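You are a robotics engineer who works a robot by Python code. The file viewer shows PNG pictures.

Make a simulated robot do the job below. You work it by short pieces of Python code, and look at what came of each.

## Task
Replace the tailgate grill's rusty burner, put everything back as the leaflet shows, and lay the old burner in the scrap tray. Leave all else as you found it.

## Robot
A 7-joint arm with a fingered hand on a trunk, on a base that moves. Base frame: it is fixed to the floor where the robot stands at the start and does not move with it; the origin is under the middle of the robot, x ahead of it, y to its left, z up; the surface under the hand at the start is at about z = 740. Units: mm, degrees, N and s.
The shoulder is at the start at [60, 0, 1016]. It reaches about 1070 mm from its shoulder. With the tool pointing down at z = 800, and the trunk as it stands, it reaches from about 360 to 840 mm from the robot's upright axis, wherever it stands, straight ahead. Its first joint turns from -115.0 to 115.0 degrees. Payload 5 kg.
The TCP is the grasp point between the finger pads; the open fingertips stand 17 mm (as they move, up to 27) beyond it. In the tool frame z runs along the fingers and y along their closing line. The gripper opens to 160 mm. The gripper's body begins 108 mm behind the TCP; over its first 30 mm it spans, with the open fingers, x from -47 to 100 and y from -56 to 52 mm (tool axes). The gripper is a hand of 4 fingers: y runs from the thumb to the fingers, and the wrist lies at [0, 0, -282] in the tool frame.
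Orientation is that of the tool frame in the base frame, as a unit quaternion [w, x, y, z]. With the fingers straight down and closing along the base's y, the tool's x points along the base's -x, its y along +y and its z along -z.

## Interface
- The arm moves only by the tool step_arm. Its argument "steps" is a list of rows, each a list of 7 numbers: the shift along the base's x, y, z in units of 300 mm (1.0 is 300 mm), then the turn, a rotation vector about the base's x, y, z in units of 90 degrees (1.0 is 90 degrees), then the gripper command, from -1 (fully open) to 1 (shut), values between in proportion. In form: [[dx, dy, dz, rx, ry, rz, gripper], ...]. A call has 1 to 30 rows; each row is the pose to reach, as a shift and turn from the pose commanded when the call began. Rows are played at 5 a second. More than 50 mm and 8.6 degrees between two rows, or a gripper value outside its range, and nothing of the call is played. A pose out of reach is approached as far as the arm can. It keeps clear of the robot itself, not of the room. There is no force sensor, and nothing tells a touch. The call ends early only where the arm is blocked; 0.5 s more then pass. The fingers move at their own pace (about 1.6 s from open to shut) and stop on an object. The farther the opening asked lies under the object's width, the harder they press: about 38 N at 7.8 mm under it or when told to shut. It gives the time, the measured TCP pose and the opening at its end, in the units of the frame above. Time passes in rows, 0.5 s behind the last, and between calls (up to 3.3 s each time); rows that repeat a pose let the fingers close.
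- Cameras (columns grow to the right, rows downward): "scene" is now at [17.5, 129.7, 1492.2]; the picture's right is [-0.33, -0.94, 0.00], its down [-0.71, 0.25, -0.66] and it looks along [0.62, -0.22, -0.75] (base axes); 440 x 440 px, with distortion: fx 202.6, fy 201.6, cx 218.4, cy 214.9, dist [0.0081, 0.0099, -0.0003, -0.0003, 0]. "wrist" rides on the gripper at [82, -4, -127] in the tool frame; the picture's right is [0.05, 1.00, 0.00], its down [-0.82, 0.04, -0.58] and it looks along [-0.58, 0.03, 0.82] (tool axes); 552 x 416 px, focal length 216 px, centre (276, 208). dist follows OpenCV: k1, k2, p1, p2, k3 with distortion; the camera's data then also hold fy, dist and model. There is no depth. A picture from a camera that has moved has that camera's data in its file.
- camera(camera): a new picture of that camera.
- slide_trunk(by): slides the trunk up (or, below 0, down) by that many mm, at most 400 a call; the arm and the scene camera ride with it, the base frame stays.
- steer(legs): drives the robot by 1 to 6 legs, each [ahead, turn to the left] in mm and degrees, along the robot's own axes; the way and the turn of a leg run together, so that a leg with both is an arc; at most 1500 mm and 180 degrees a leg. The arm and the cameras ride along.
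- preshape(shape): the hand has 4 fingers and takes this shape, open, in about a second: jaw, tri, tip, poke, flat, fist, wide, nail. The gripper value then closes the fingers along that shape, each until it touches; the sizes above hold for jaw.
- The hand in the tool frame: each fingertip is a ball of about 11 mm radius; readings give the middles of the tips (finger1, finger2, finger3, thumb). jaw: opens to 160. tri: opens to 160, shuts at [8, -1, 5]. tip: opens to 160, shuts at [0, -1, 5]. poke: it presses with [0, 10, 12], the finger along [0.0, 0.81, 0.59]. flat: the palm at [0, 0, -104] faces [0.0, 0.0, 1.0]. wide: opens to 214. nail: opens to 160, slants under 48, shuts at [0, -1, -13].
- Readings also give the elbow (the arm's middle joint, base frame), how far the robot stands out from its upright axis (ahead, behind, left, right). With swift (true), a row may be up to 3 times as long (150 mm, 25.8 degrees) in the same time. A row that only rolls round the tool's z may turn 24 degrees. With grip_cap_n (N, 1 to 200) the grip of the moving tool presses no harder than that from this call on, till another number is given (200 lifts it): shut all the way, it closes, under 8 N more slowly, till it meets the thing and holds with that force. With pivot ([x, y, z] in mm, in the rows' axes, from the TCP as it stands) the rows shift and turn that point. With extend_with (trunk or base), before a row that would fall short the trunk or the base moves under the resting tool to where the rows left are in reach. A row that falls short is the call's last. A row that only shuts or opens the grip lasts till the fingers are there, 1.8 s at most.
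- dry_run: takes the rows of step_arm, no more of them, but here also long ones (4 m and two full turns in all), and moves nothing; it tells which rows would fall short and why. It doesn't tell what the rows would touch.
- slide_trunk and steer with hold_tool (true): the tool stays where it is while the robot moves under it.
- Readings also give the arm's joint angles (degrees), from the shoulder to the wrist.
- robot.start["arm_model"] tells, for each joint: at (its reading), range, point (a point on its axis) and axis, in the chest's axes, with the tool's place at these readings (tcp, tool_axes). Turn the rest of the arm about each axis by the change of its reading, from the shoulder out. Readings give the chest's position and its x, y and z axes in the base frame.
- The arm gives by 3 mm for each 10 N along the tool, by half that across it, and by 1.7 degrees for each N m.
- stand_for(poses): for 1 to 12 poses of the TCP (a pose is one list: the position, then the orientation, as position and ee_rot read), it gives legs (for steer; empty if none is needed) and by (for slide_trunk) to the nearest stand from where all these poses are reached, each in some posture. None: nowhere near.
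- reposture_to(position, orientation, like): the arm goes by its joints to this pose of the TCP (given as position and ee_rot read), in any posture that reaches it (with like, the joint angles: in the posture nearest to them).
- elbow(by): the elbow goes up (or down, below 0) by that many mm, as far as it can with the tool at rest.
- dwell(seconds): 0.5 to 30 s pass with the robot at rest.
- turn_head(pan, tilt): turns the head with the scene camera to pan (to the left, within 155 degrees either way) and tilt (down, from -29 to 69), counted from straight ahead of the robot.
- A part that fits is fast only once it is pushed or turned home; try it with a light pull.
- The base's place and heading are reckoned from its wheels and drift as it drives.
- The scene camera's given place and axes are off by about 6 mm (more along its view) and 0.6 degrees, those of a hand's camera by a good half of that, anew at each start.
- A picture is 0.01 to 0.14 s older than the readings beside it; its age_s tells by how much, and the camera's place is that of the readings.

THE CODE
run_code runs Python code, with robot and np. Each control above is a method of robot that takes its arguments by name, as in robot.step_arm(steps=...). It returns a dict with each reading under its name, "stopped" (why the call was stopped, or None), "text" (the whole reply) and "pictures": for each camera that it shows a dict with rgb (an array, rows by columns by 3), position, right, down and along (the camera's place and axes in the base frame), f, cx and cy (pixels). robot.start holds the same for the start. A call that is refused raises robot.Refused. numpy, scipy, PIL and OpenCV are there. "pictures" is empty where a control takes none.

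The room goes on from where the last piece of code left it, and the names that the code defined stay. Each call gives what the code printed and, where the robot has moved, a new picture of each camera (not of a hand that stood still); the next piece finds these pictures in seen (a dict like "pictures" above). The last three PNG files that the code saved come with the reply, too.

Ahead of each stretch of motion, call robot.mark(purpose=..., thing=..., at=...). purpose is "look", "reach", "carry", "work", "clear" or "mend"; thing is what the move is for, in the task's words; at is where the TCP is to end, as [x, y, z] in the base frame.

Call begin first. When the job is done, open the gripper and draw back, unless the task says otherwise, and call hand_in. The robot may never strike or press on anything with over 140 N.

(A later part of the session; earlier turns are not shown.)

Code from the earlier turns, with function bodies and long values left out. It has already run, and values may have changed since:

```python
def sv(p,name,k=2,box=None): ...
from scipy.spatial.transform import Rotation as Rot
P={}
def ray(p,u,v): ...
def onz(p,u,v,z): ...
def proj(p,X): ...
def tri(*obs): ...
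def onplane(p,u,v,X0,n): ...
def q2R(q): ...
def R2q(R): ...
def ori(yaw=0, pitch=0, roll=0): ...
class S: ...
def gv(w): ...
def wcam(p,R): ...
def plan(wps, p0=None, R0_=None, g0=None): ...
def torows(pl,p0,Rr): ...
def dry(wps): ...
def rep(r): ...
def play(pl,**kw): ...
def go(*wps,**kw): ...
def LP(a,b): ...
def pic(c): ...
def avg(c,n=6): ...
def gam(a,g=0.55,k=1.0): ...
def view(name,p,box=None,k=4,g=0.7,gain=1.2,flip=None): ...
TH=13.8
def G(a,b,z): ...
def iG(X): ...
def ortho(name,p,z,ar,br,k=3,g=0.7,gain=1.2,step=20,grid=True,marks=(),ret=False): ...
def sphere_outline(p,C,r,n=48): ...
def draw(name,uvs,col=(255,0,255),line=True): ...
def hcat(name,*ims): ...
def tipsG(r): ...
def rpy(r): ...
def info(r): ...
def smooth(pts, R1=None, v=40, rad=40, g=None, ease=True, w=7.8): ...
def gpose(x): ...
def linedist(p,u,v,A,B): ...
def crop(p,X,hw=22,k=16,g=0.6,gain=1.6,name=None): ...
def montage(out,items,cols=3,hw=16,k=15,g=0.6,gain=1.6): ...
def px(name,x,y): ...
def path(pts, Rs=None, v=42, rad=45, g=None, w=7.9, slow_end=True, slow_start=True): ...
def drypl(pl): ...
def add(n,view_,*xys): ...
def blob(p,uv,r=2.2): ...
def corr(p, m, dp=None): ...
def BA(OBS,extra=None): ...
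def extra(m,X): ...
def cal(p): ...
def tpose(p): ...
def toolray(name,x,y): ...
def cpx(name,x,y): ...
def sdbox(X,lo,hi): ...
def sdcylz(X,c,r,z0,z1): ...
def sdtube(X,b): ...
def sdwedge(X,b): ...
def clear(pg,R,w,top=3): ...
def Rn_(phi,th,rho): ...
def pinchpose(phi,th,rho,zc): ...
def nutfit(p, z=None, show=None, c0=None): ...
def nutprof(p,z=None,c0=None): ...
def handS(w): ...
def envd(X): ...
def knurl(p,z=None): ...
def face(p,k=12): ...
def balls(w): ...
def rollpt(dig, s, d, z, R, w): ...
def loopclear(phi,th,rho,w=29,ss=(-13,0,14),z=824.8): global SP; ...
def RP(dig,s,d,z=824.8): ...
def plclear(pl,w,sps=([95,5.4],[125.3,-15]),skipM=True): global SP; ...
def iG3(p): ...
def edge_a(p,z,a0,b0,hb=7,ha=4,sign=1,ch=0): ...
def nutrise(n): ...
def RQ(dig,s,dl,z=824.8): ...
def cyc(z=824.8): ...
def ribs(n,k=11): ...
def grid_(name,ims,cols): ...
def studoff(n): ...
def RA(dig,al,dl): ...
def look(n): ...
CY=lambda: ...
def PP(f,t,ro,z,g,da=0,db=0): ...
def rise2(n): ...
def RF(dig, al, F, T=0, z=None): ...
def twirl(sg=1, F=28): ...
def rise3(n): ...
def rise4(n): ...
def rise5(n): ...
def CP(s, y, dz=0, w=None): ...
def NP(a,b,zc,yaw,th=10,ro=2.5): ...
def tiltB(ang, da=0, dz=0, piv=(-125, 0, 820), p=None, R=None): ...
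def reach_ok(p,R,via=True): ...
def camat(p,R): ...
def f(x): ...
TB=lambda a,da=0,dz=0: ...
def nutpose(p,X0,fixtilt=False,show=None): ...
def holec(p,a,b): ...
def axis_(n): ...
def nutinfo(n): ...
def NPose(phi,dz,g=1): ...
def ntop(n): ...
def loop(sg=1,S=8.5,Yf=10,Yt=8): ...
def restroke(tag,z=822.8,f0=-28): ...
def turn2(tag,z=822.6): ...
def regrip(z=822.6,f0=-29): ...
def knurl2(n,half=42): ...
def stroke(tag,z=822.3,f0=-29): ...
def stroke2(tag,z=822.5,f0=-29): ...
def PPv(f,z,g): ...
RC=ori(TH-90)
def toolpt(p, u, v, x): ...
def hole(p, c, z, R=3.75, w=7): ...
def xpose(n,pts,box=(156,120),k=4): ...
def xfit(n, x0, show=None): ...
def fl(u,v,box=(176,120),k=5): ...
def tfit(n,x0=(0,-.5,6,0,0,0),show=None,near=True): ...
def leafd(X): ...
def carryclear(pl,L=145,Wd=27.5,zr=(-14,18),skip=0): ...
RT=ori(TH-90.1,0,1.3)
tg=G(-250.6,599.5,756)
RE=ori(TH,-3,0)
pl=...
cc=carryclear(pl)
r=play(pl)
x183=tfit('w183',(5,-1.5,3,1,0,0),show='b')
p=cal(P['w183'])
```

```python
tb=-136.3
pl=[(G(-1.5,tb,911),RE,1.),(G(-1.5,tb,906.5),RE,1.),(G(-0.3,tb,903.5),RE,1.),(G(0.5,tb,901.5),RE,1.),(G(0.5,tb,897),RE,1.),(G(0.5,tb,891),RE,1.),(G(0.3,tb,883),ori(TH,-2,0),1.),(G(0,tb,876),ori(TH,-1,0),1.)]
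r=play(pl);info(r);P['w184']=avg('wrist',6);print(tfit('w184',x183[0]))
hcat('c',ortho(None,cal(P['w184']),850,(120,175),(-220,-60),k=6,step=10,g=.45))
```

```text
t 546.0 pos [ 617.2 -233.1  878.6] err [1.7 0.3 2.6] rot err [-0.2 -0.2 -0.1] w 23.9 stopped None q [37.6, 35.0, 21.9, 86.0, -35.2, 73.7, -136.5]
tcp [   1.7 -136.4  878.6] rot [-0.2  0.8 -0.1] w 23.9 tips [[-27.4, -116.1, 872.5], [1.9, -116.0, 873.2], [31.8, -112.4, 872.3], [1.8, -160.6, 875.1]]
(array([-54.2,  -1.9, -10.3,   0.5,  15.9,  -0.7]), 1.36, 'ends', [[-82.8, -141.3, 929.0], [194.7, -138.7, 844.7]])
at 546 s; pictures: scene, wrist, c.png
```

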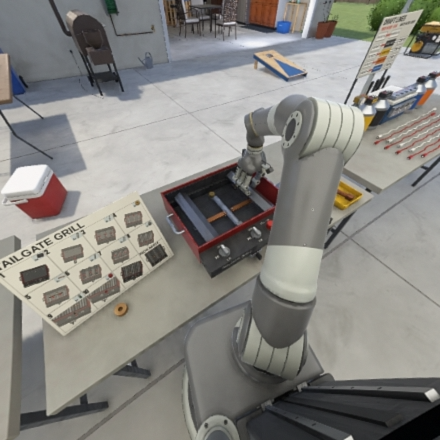

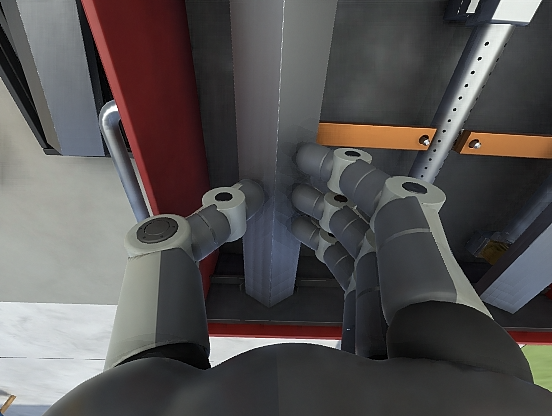

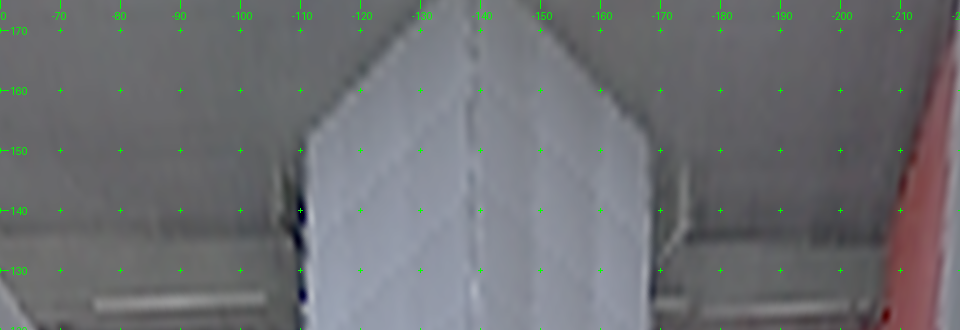

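```python
robot.mark(purpose='clear',thing='right tent',at=G(0,-137,930).tolist())
R0=ori(TH)
pl=[(G(0,tb,881),R0,gv(56)),(G(0,tb,893),R0,gv(64)),(G(0,tb,915),R0,gv(70)),(G(-4,tb-4,934),R0,gv(72))]
r=play(pl);info(r);P['w185']=avg('wrist',8)
for n,z in (('w184',20),('w185',76)): print(tfit(n,(5,-2 if z==20 else 1,z,0,0,0),show='b'))
view('a',P['w185'],None,2)
hcat('c',ortho(None,cal(P['w185']),782,(-200,40),(-420,-230),k=4,step=10,g=.55))
```

```text
t 547.3 pos [ 615.2 -238.9  933.2] err [ 2.6 -0.7 -0.8] rot err [0.2 0.  0.2] w 70.2 stopped None q [39.2, 31.3, 22.6, 83.4, -35.1, 80.2, -141.7]
tcp [  -1.6 -141.6  933.2] rot [  0.2   0.  -13.6] w 70.2 tips [[-31.7, -95.4, 926.6], [-1.5, -95.1, 927.3], [28.2, -94.9, 927.0], [-1.4, -189.7, 928.8]]
(array([ 7.6, -1.4, 19.9, -0.6, -1.4,  0. ]), 0.51, 'ends', [[-151.4, -139.1, 856.7], [138.6, -139.9, 858.6]])
(array([ 2.6,  2. , 73.7, -0.5, -0.1,  0.4]), 0.51, 'ends', [[-150.7, -139.3, 858.1], [139.3, -140.2, 858.7]])
at 547 s; pictures: scene, wrist, b.png, a.png, c.png
```

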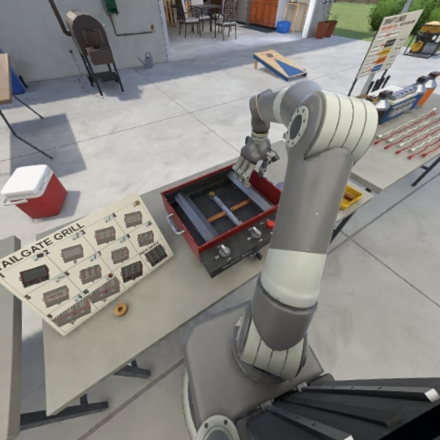

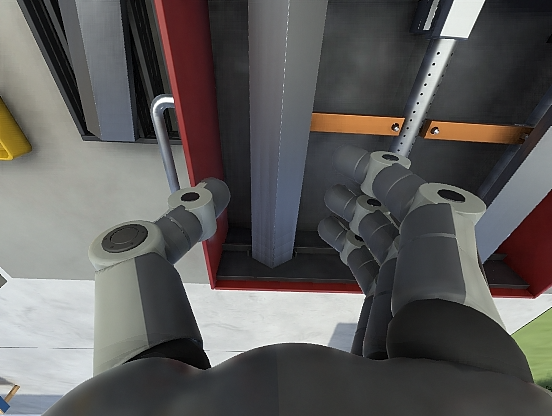

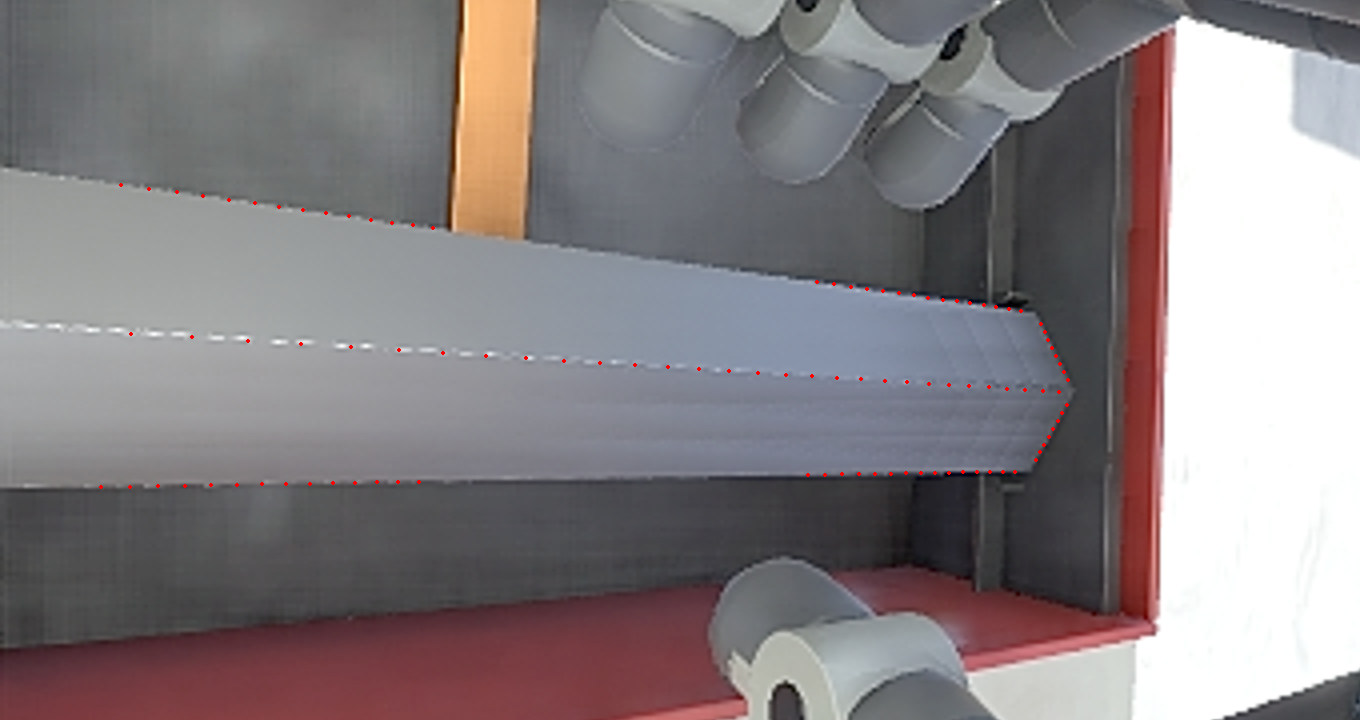

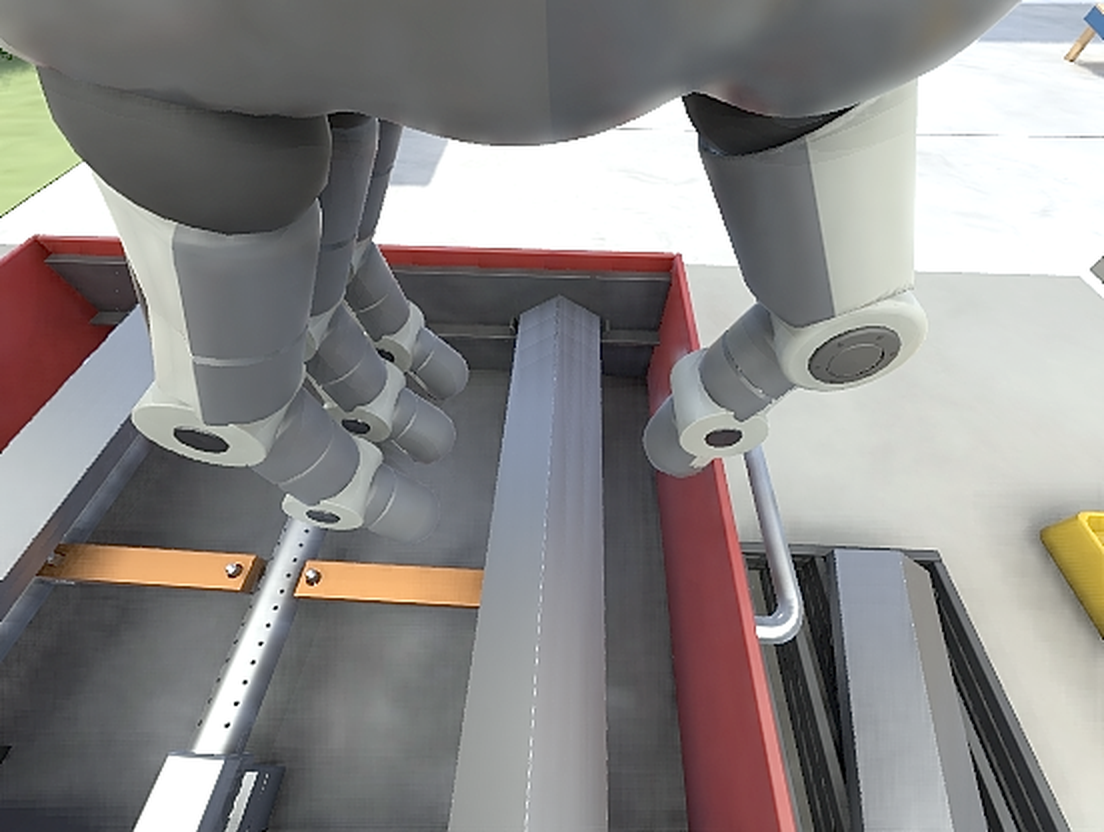

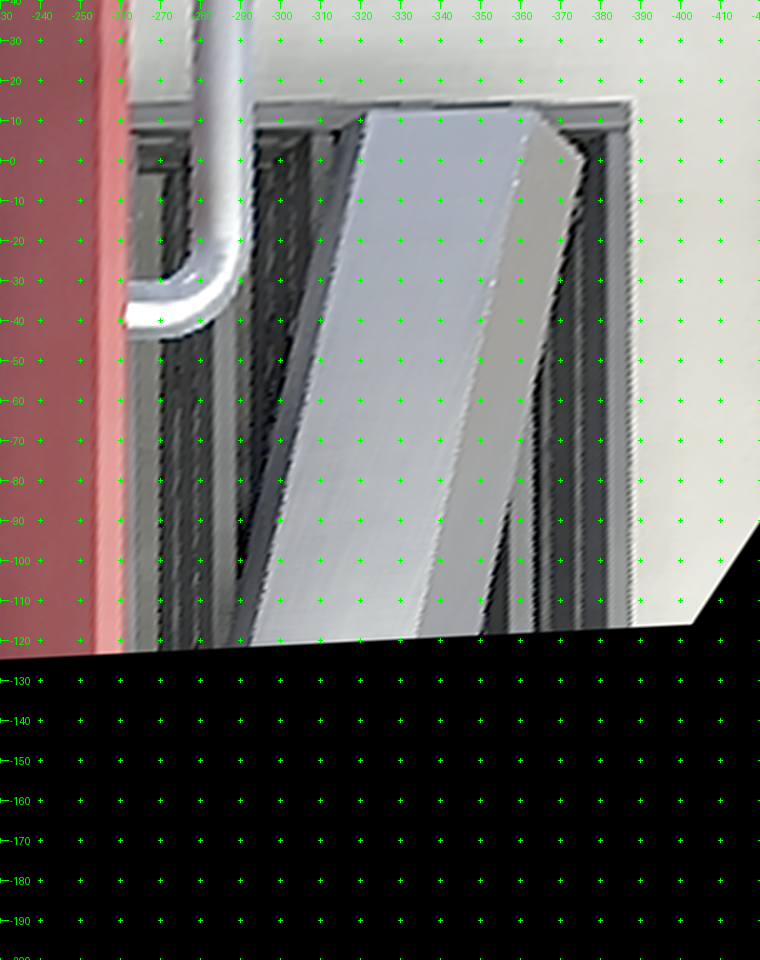

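```python
RT=ori(TH-12.3,0,3)
pl=path([G(-125,-312,934),G(-135.5,-317.5,825)],Rs=[ori(TH-11,0,2),RT],v=46,rad=45,g=gv(68))
print(len(pl),drypl(pl+[(G(-135.5,-317.5,784),RT,0)]));cc=carryclear(pl,L=45,Wd=60);print(cc.min(0))
robot.mark(purpose='reach',thing='middle tent',at=G(-135.5,-317.5,785).tolist())
r=play(pl);info(r);P['w186']=avg('wrist',8)
print(tfit('w186',(5,-2,42,-3,0,0),show='b'))
view('a',P['w186'],None,2)
hcat('c',ortho(None,cal(P['w186']),769.5,(-240,40),(-410,-250),k=4,step=10,g=.55))
```

```text
10 every row is in reach
[373  17  42 302 567]
t 549.5 pos [ 526.4 -442.1  825.2] err [-0.7 -0.4  0.2] rot err [-0.1 -0.  -0.1] w 67.9 stopped None q [55.8, 44.8, 18.4, 76.6, -32.6, 73.9, -162.4]
tcp [-136.3 -317.8  825.2] rot [  2.9  -0.3 -12.4] w 67.9 tips [[-167.2, -274.3, 820.1], [-136.9, -272.9, 820.7], [-107.3, -271.5, 821.7], [-135.0, -363.3, 818.9]]
(array([-45.5,  -2. ,  42.9,  -0.1,  16.2,   1. ]), 1.37, 'ends', [[-228.6, -320.8, 820.2], [50.7, -314.9, 742.2]])
at 550 s; pictures: scene, wrist, b.png, a.png, c.png
```

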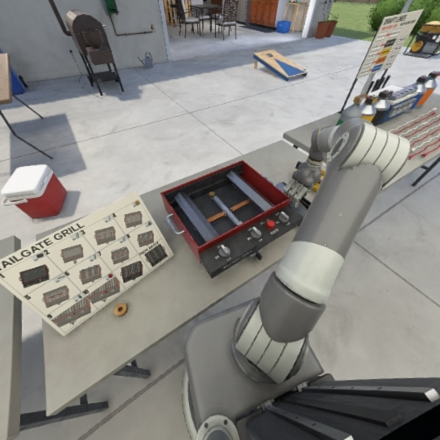

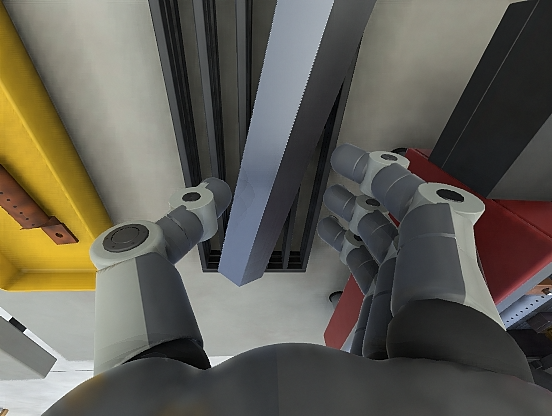

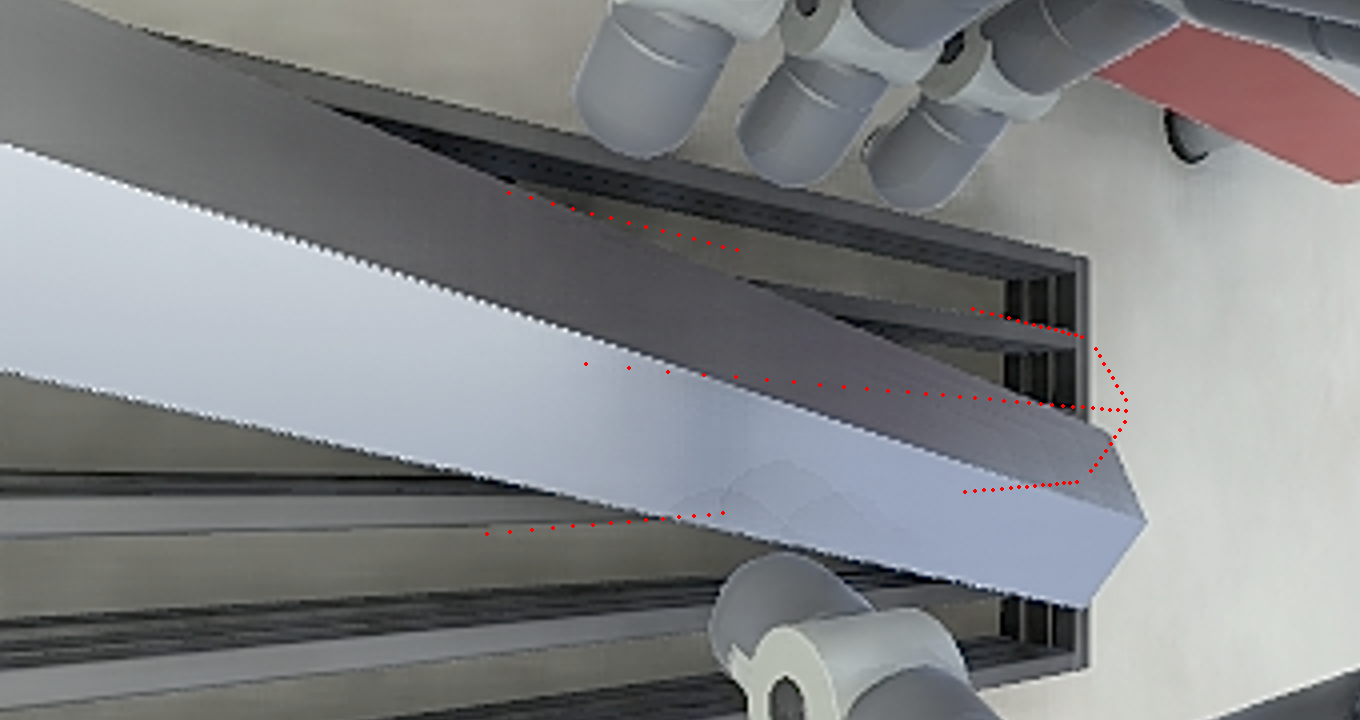

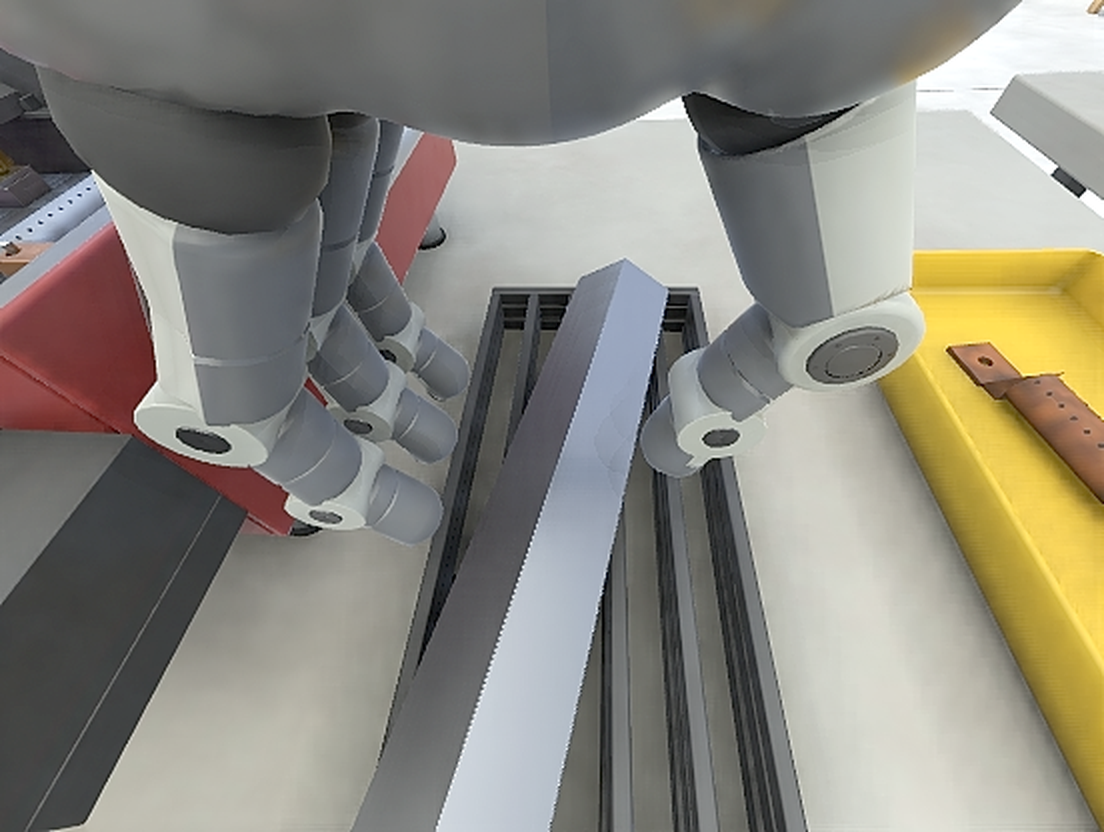

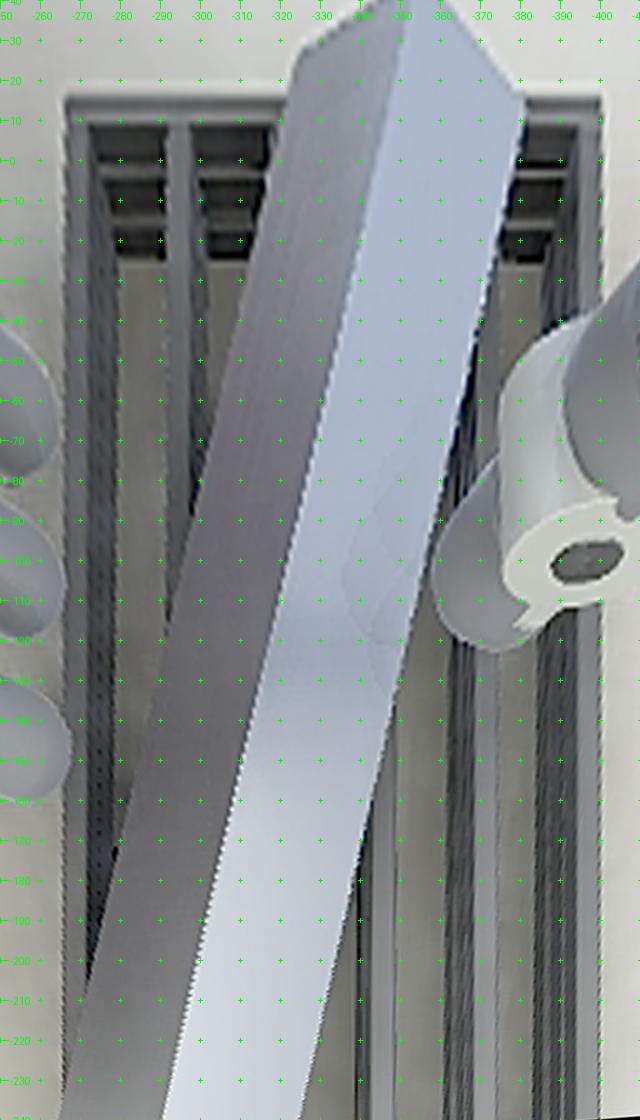

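```python
R0=Rot.from_euler('z',-TH,degrees=True)*R0
print(R0.as_matrix().round(4), (ori(TH-90)*RC.inv()).magnitude())
print(tfit('w186',(5,-2,42,-3,0,13.8),show='b'))
print(tfit('w186',(5,-2,42,-3,0,-13.8),show='a'))
```

```text
[[-1.  0.  0.]
 [ 0.  1.  0.]
 [ 0.  0. -1.]] 0.0
(array([ 7.8, -1.9, 39.4,  3.5,  0.1, 14.1]), 0.33, 'ends', [[-283.8, -287.3, 783.6], [-0.9, -351.2, 784.6]])
(array([  7.8,  -4.2,  44.7,  -3.5,  -0.4, -12.8]), 1.45, 'ends', [[-282.7, -356.6, 773.5], [-1.7, -285.9, 783.9]])
at 550 s; pictures: b.png, a.png
```

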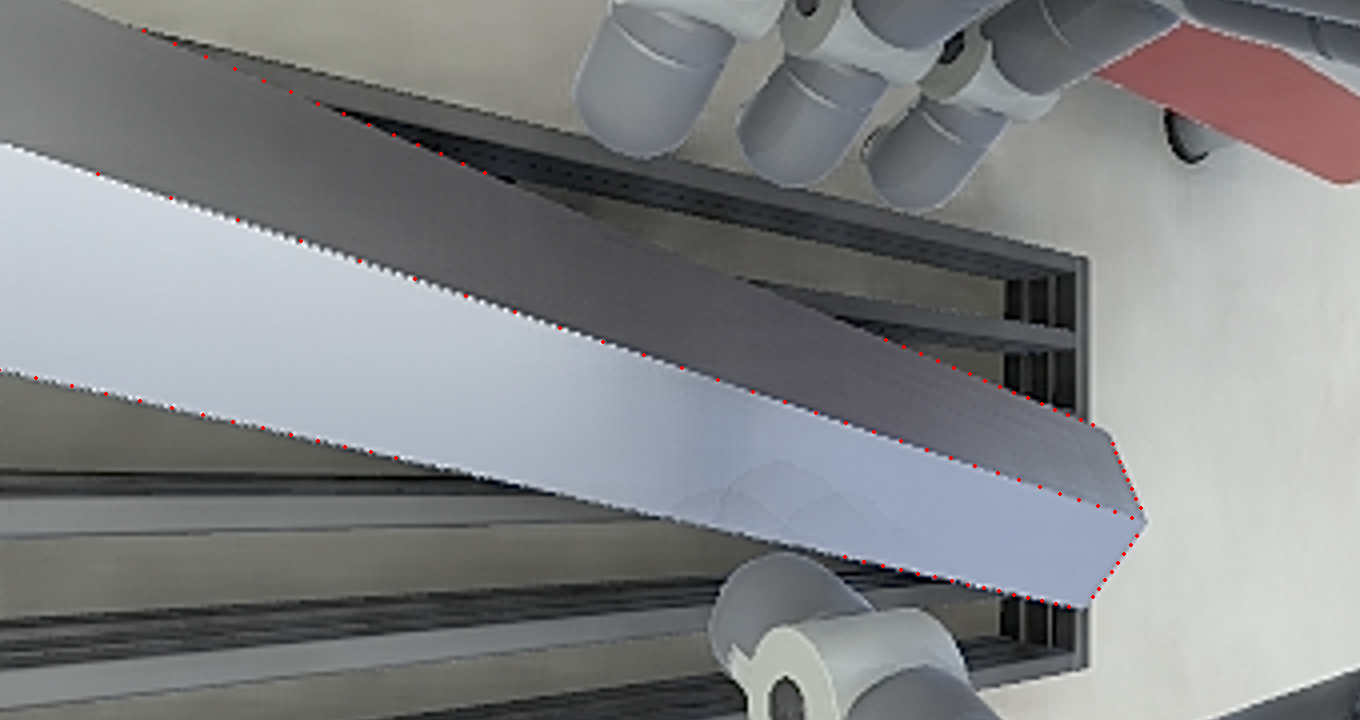

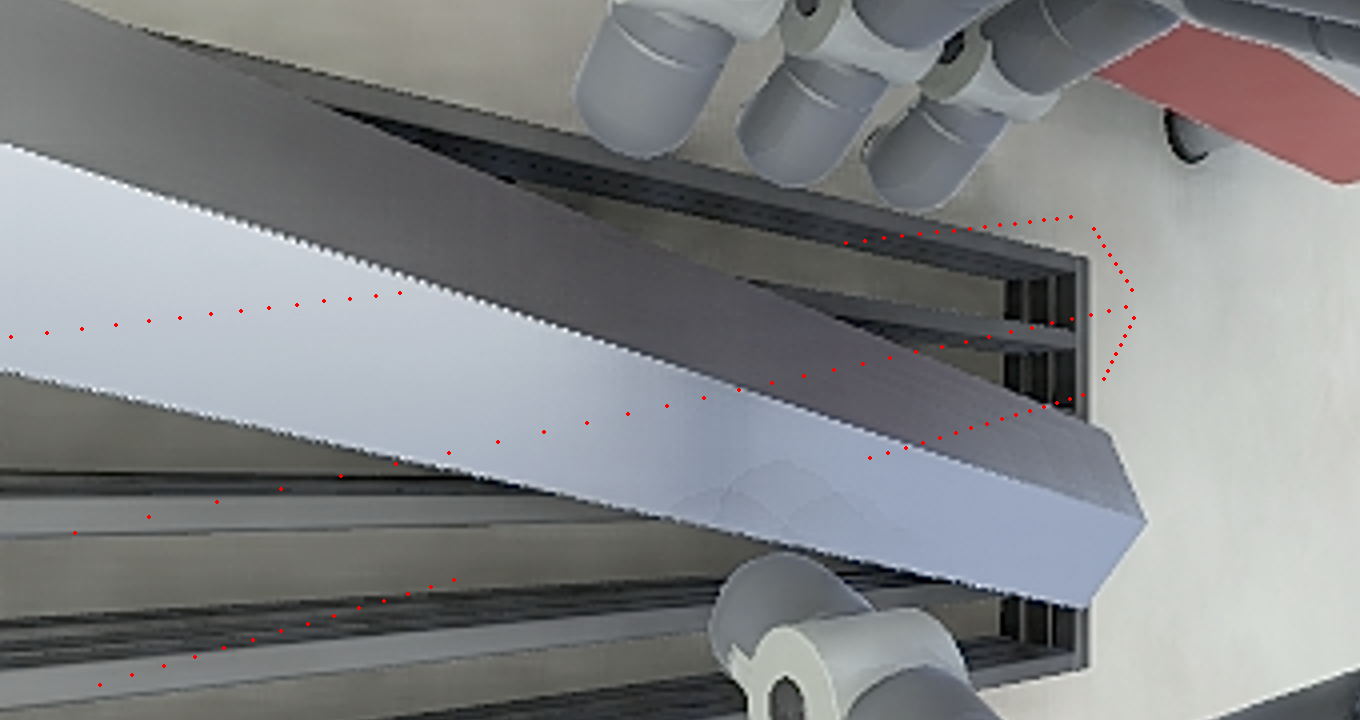

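```python
RT=ori(TH-12.7,0,3);tg=G(-136.3,-319.7,783.8)
pl=[(G(-136,-319,817),ori(TH-4,0,3),gv(68)),(G(-136.3,-319.7,807),ori(TH-10,0,3),gv(68)),(G(-136.3,-319.7,798),RT,gv(64)),(G(-136.3,-319.7,790),RT,gv(64)),(G(-136.3,-319.7,786),RT,gv(64)),(tg,RT,gv(64))]
print(drypl(pl))
r=play(pl,grip_cap_n=25);info(r)
r=play([(tg,RT,1.)]*4);info(r)
robot.mark(purpose='carry',thing='middle tent',at=G(0,0,861).tolist())
r=play([(tg+[0,0,dz],RT,1.) for dz in (3,9,18,30)]);info(r);P['w187']=avg('wrist',8)
x187=tfit('w187',(5,-1,1,3,0,0),show='b');print(x187)
view('a',P['w187'],None,2)
```

```text
every row is in reach
t 551.2 pos [ 527.2 -443.3  787.1] err [0.3 0.7 3.3] rot err [-0.   0.2 -0.2] w 62.2 stopped None q [54.0, 47.3, 15.2, 77.6, -29.6, 69.1, -147.5]
tcp [-135.8 -319.1  787.1] rot [  3.   -0.1 -12.9] w 62.2 tips [[-156.2, -270.5, 782.4], [-126.5, -277.7, 783.8], [-97.7, -284.5, 782.8], [-144.3, -360.7, 780.4]]
t 552.5 pos [ 528.5 -443.3  785. ] err [1.6 0.7 1.2] rot err [0.2 0.2 0.1] w 50.6 stopped None q [54.1, 47.4, 15.4, 77.6, -29.6, 69.1, -147.8]
tcp [-134.6 -319.4  785. ] rot [  3.2  -0.2 -12.7] w 50.6 tips [[-156.3, -278.2, 780.6], [-127.0, -283.5, 780.6], [-97.1, -289.5, 780.5], [-143.1, -356.7, 779.3]]
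t 553.8 pos [ 527.  -444.8  814.4] err [ 0.1 -0.8  0.6] rot err [-0.   0.2 -0.2] w 50.4 stopped None q [54.1, 45.1, 15.4, 76.9, -30.1, 72.5, -149.1]
tcp [-136.4 -320.5  814.4] rot [  3.   -0.1 -12.9] w 50.4 tips [[-157.9, -279.2, 809.8], [-128.3, -285.8, 810.0], [-99.3, -291.5, 809.7], [-145.0, -357.8, 808.8]]
(array([ 5.5,  0.3,  0.7,  3.6, -0.7, -0.8]), 0.26, 'ends', [[-283.6, -288.3, 812.5], [0.0, -348.6, 815.0]])
at 554 s; pictures: scene, wrist, b.png, a.png
```

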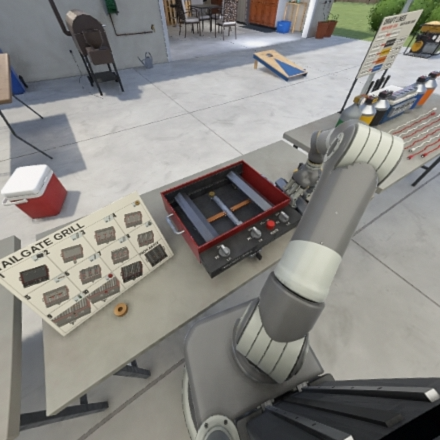

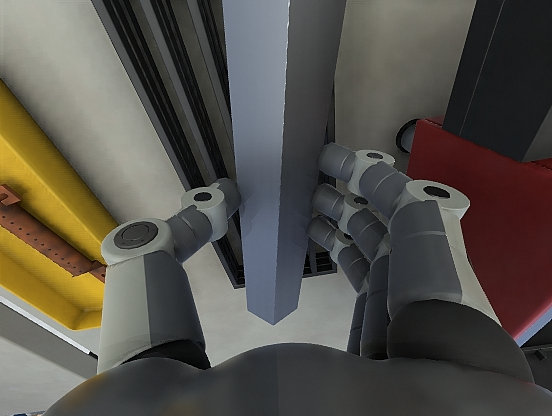

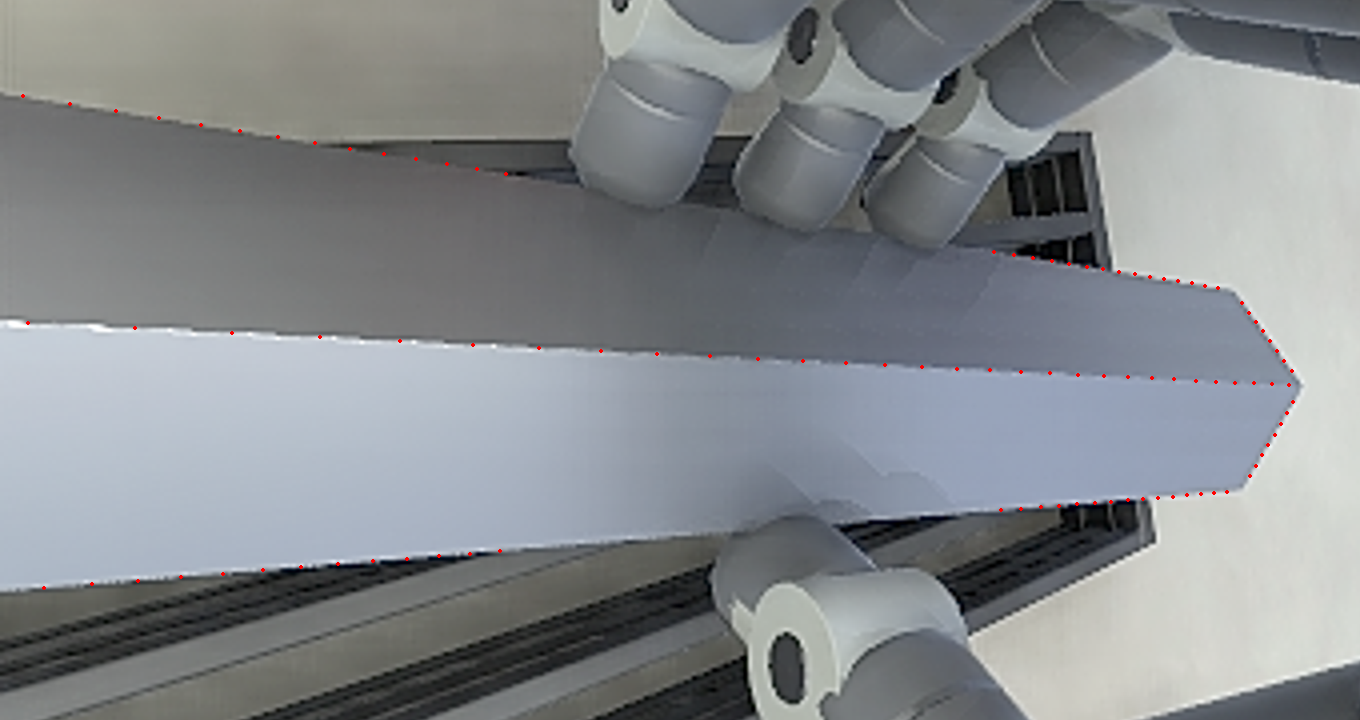

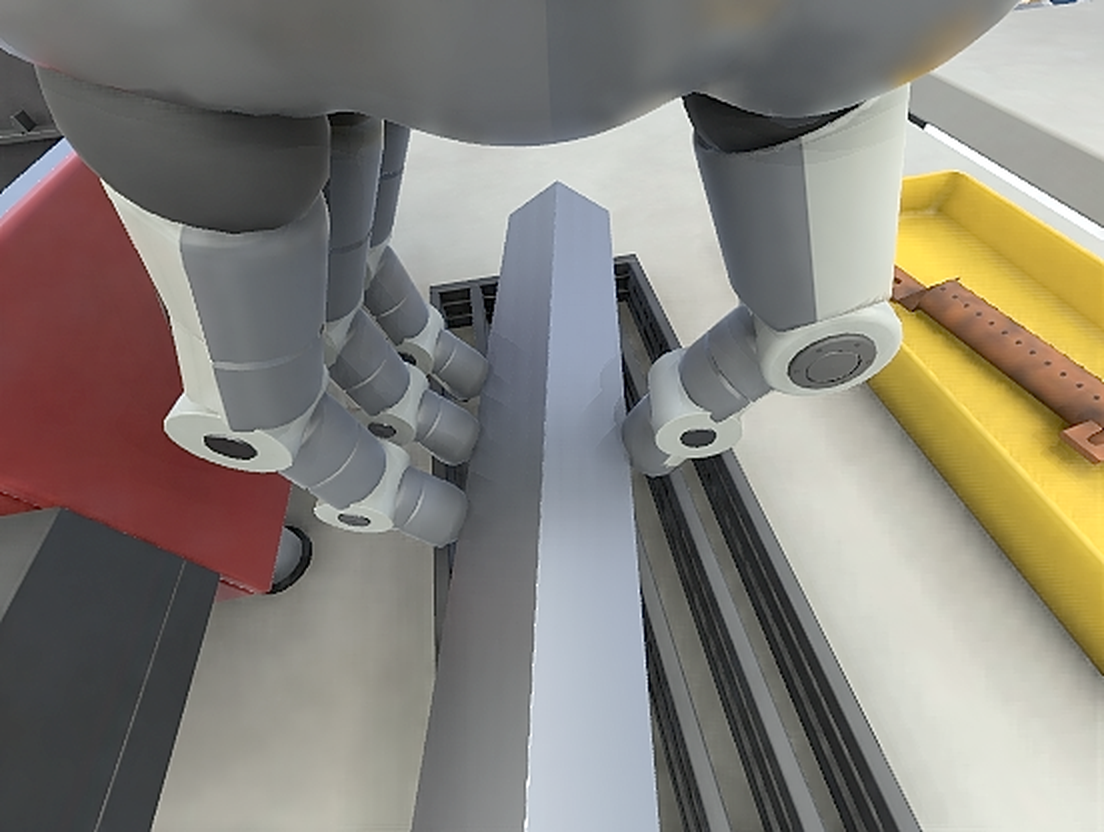

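```python
RE=ori(TH-0.8,-4.5,3)
pl=path([G(-136,-322,945),G(-2.5,-0.3,948),G(-2.5,-0.3,915)],Rs=[ori(TH-10,0,3),RE,RE],v=46,rad=36)
print(len(pl),drypl(pl));cc=carryclear(pl);print(cc[:-3].min(0))
assert cc[:-3,1].min()>12
r=play(pl);info(r);P['w188']=avg('wrist',8)
x188=tfit('w188',x187[0]);print(x188)
p=cal(P['w188'])
hcat('c',ortho(None,p,886.4,(125,175),(-80,80),k=7,step=10,g=.55))
view('a',P['w188'],None,2)
```

```text
14 every row is in reach
[251  16  46 199 448]
t 557.0 pos [ 579.1 -103.2  913.2] err [-1.5 -1.3 -1.8] rot err [-0.1 -0.  -0. ] w 50.0 stopped None q [31.3, 26.0, 25.5, 95.4, -32.8, 78.5, -128.2]
tcp [ -4.3  -1.2 913.2] rot [ 3.   4.5 -0.7] w 50.0 tips [[-34.4, 34.6, 910.9], [-4.1, 34.5, 908.8], [25.3, 35.1, 906.3], [-5.2, -39.5, 907.6]]
(array([ 4.8,  0.3,  0.7,  3.6, -0.8, -0.7]), 0.49, 'ends', [[-152.7, -1.4, 922.9], [136.6, -0.7, 904.0]])
at 557 s; pictures: scene, wrist, c.png, a.png
```

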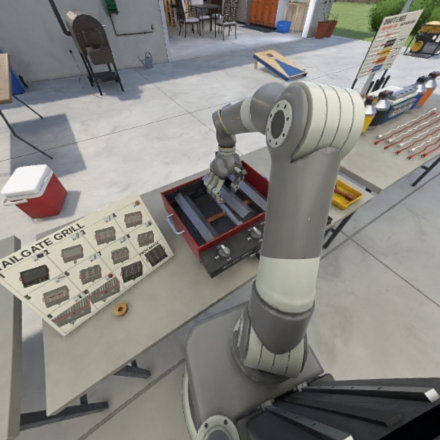

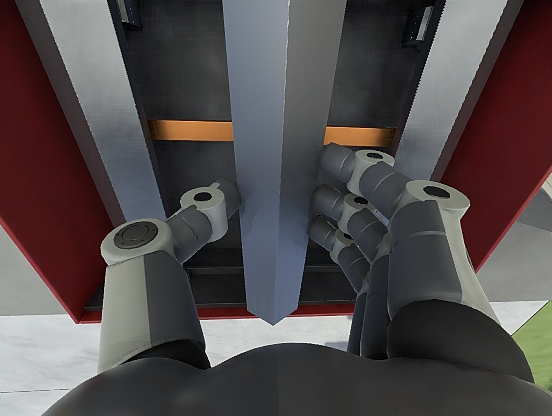

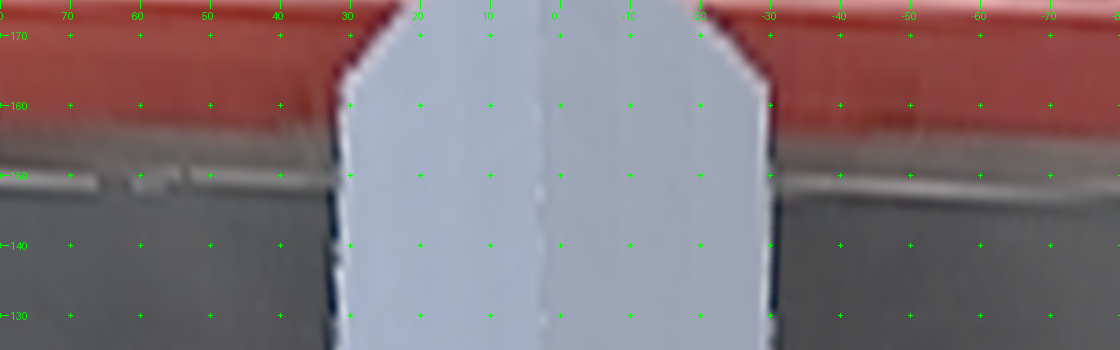

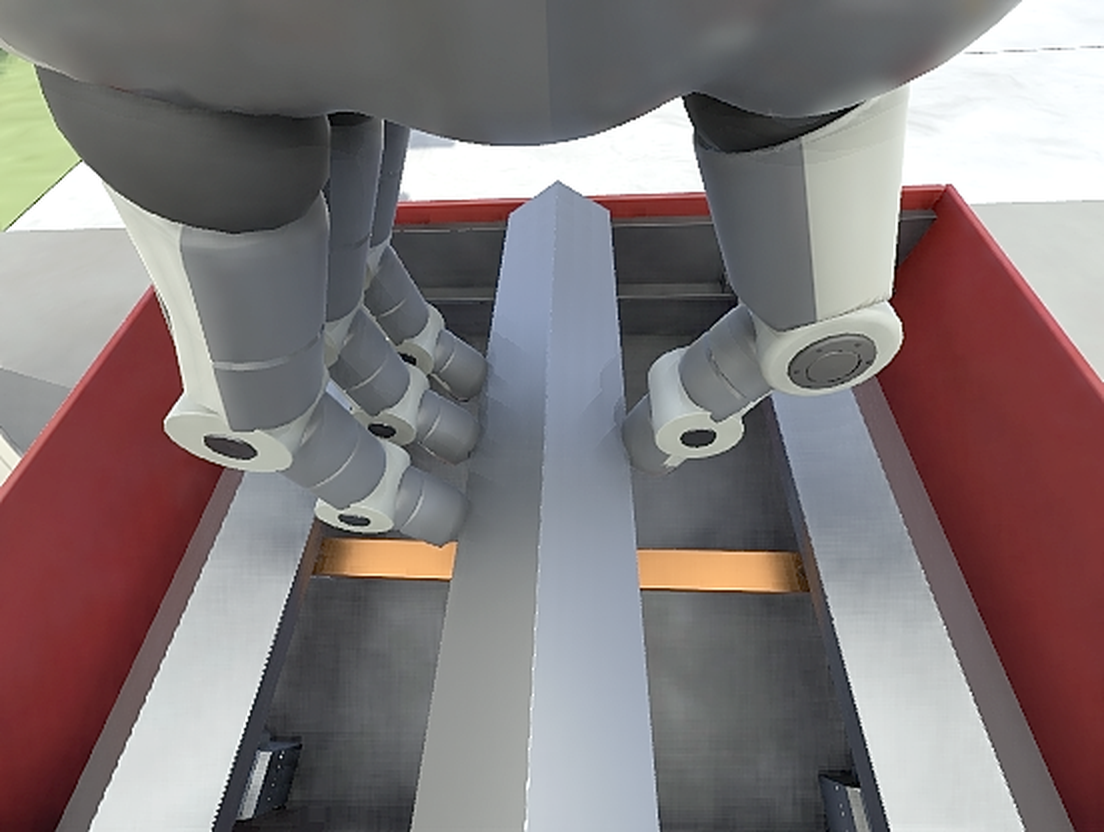

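```python
tb=0.3
pl=[(G(-2.5,tb,z),RE,1.) for z in (911,906,901,896.5)]
r=play(pl);info(r);P['w189']=avg('wrist',10)
x189=tfit('w189',x188[0]);print(x189)
p=cal(P['w189'])
hcat('c',ortho(None,p,886.4,(125,175),(-60,60),k=9,step=10,g=.55))
view('a',P['w189'],(236,76,326,136),12,g=.55)
```

```text
t 558.3 pos [ 580.7 -101.9  896.1] err [ 0.2 -0.6 -0.4] rot err [ 0.1 -0.2  0.1] w 50.0 stopped None q [31.1, 27.1, 25.3, 96.6, -32.4, 75.7, -126.7]
tcp [ -2.4  -0.3 896.1] rot [ 3.1  4.3 -0.6] w 50.0 tips [[-32.6, 35.4, 893.7], [-2.3, 35.4, 891.8], [27.1, 36.0, 889.3], [-3.3, -38.6, 890.5]]
(array([ 4.9,  0.3,  0.7,  3.7, -0.8, -0.7]), 0.35, 'ends', [[-151.0, -0.2, 903.9], [138.4, -0.1, 885.4]])
at 558 s; pictures: scene, wrist, c.png, a.png
```

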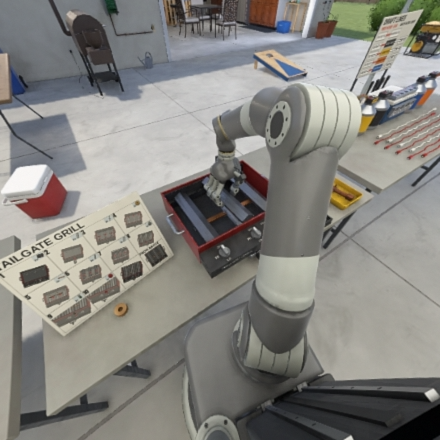

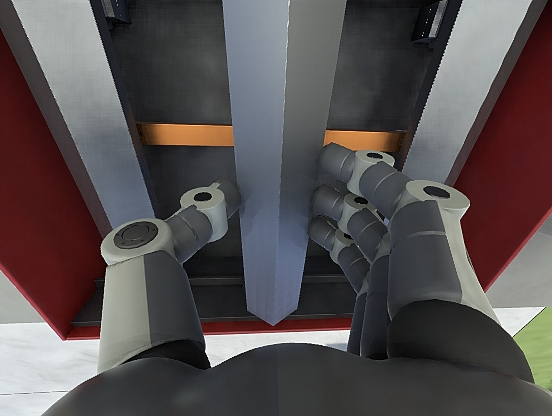

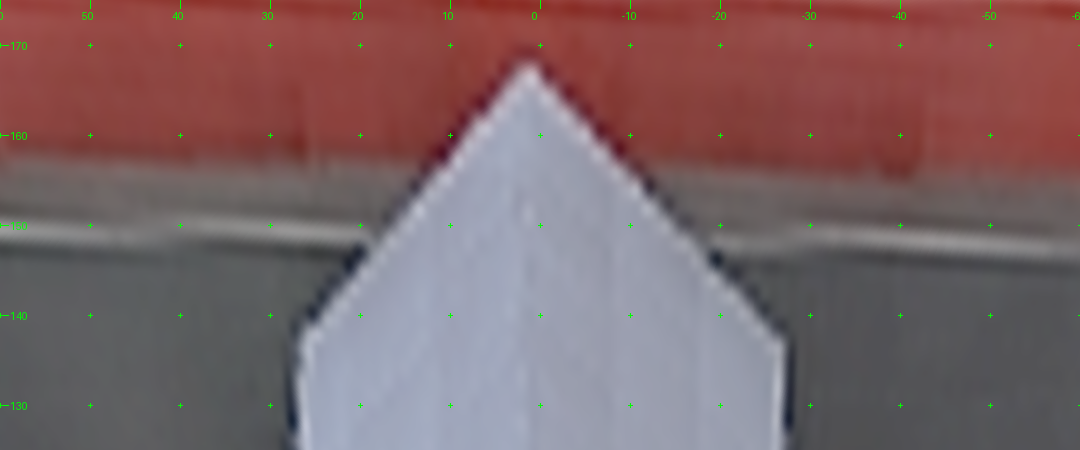

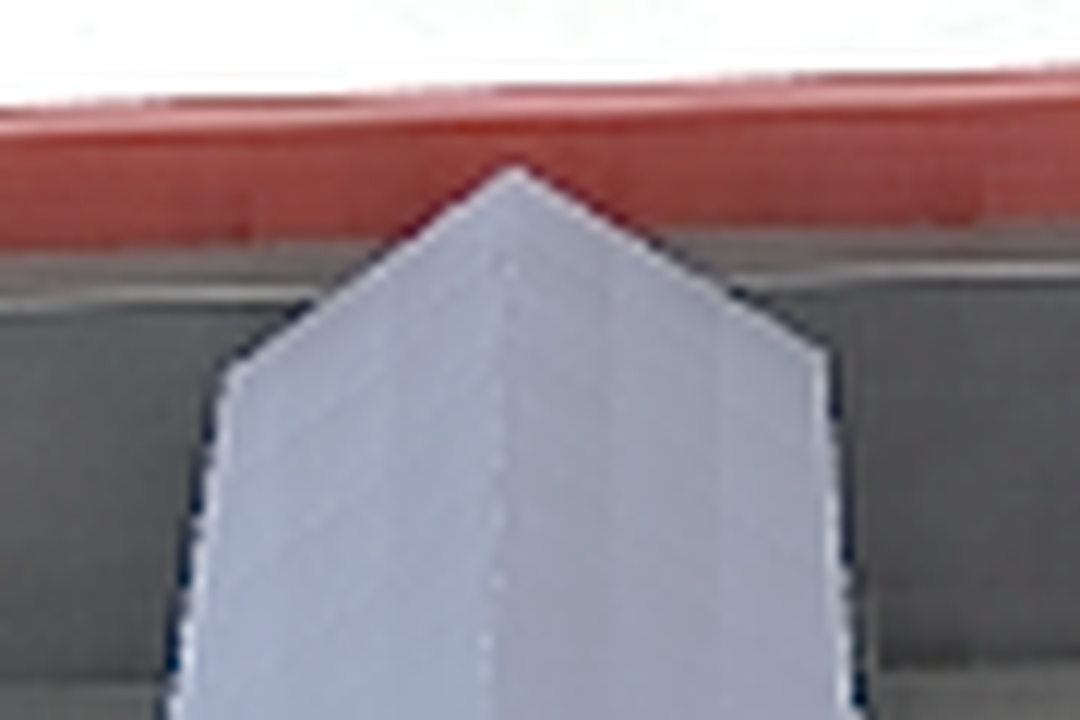

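```python
pl=[(G(-2.0,tb,z),RE,1.) for z in (894,891,888)]
r=play(pl);info(r);P['w190']=avg('wrist',8)
x190=tfit('w190',x189[0]);print(x190)
view('a',P['w190'],(236,76,326,136),12,g=.55)
```

```text
t 559.3 pos [ 581.  -101.6  890.3] err [ 0.  -0.4  2.3] rot err [-0.1  0.  -0.1] w 50.0 stopped None q [30.9, 27.8, 25.2, 96.6, -32.5, 75.2, -126.2]
tcp [ -2.1  -0.1 890.3] rot [ 3.   4.5 -0.8] w 50.0 tips [[-32.1, 35.7, 888.0], [-1.8, 35.6, 885.9], [27.6, 36.1, 883.4], [-3.1, -38.4, 884.8]]
(array([ 5.2,  0.3,  0.6,  3.5,  0.3, -0.7]), 0.42, 'ends', [[-150.6, -0.7, 902.1], [138.4, -0.5, 877.3]])
at 559 s; pictures: scene, wrist, a.png
```

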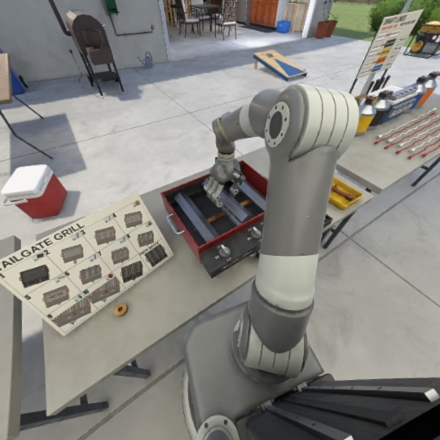

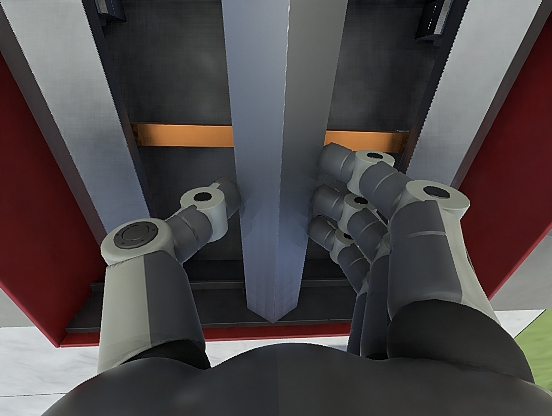

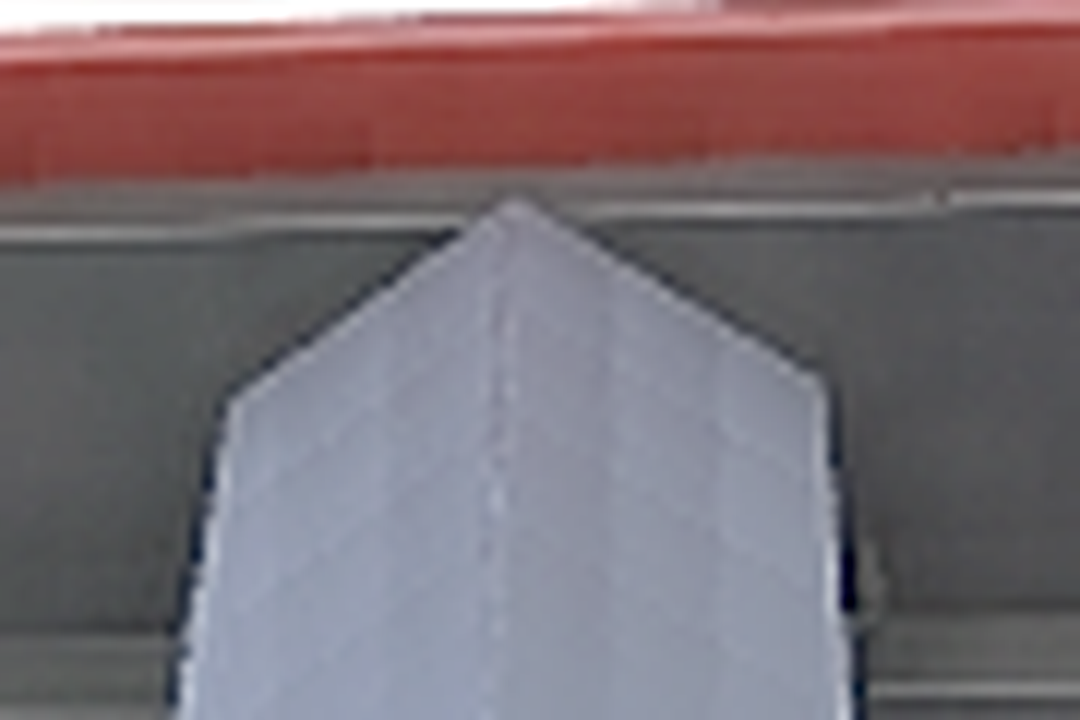

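```python
pl=[(G(-0.5,tb,889.5),RE,1.),(G(1.0,tb,889.5),RE,1.),(G(1.0,tb,887),RE,1.),(G(1.0,tb,884.5),RE,1.)]
r=play(pl);info(r);P['w191']=avg('wrist',8)
x191=tfit('w191',x190[0]);print(x191)
view('a',P['w191'],(236,76,326,136),12,g=.55)
```

```text
t 560.4 pos [ 584.1 -100.1  882.1] err [ 0.2  0.4 -2.4] rot err [ 0.1 -0.2 -0. ] w 50.0 stopped None q [30.7, 28.5, 25.1, 96.6, -32.4, 74.1, -125.6]
tcp [  1.3   0.6 882.1] rot [ 3.1  4.3 -0.7] w 50.0 tips [[-28.8, 36.4, 879.7], [1.5, 36.3, 877.8], [30.9, 36.9, 875.3], [0.4, -37.6, 876.5]]
(array([ 5.6,  0.3,  0.6,  3.5, -1.1, -0.7]), 0.46, 'ends', [[-148.5, -0.8, 891.7], [141.0, -0.7, 875.0]])
at 560 s; pictures: scene, wrist, a.png
```

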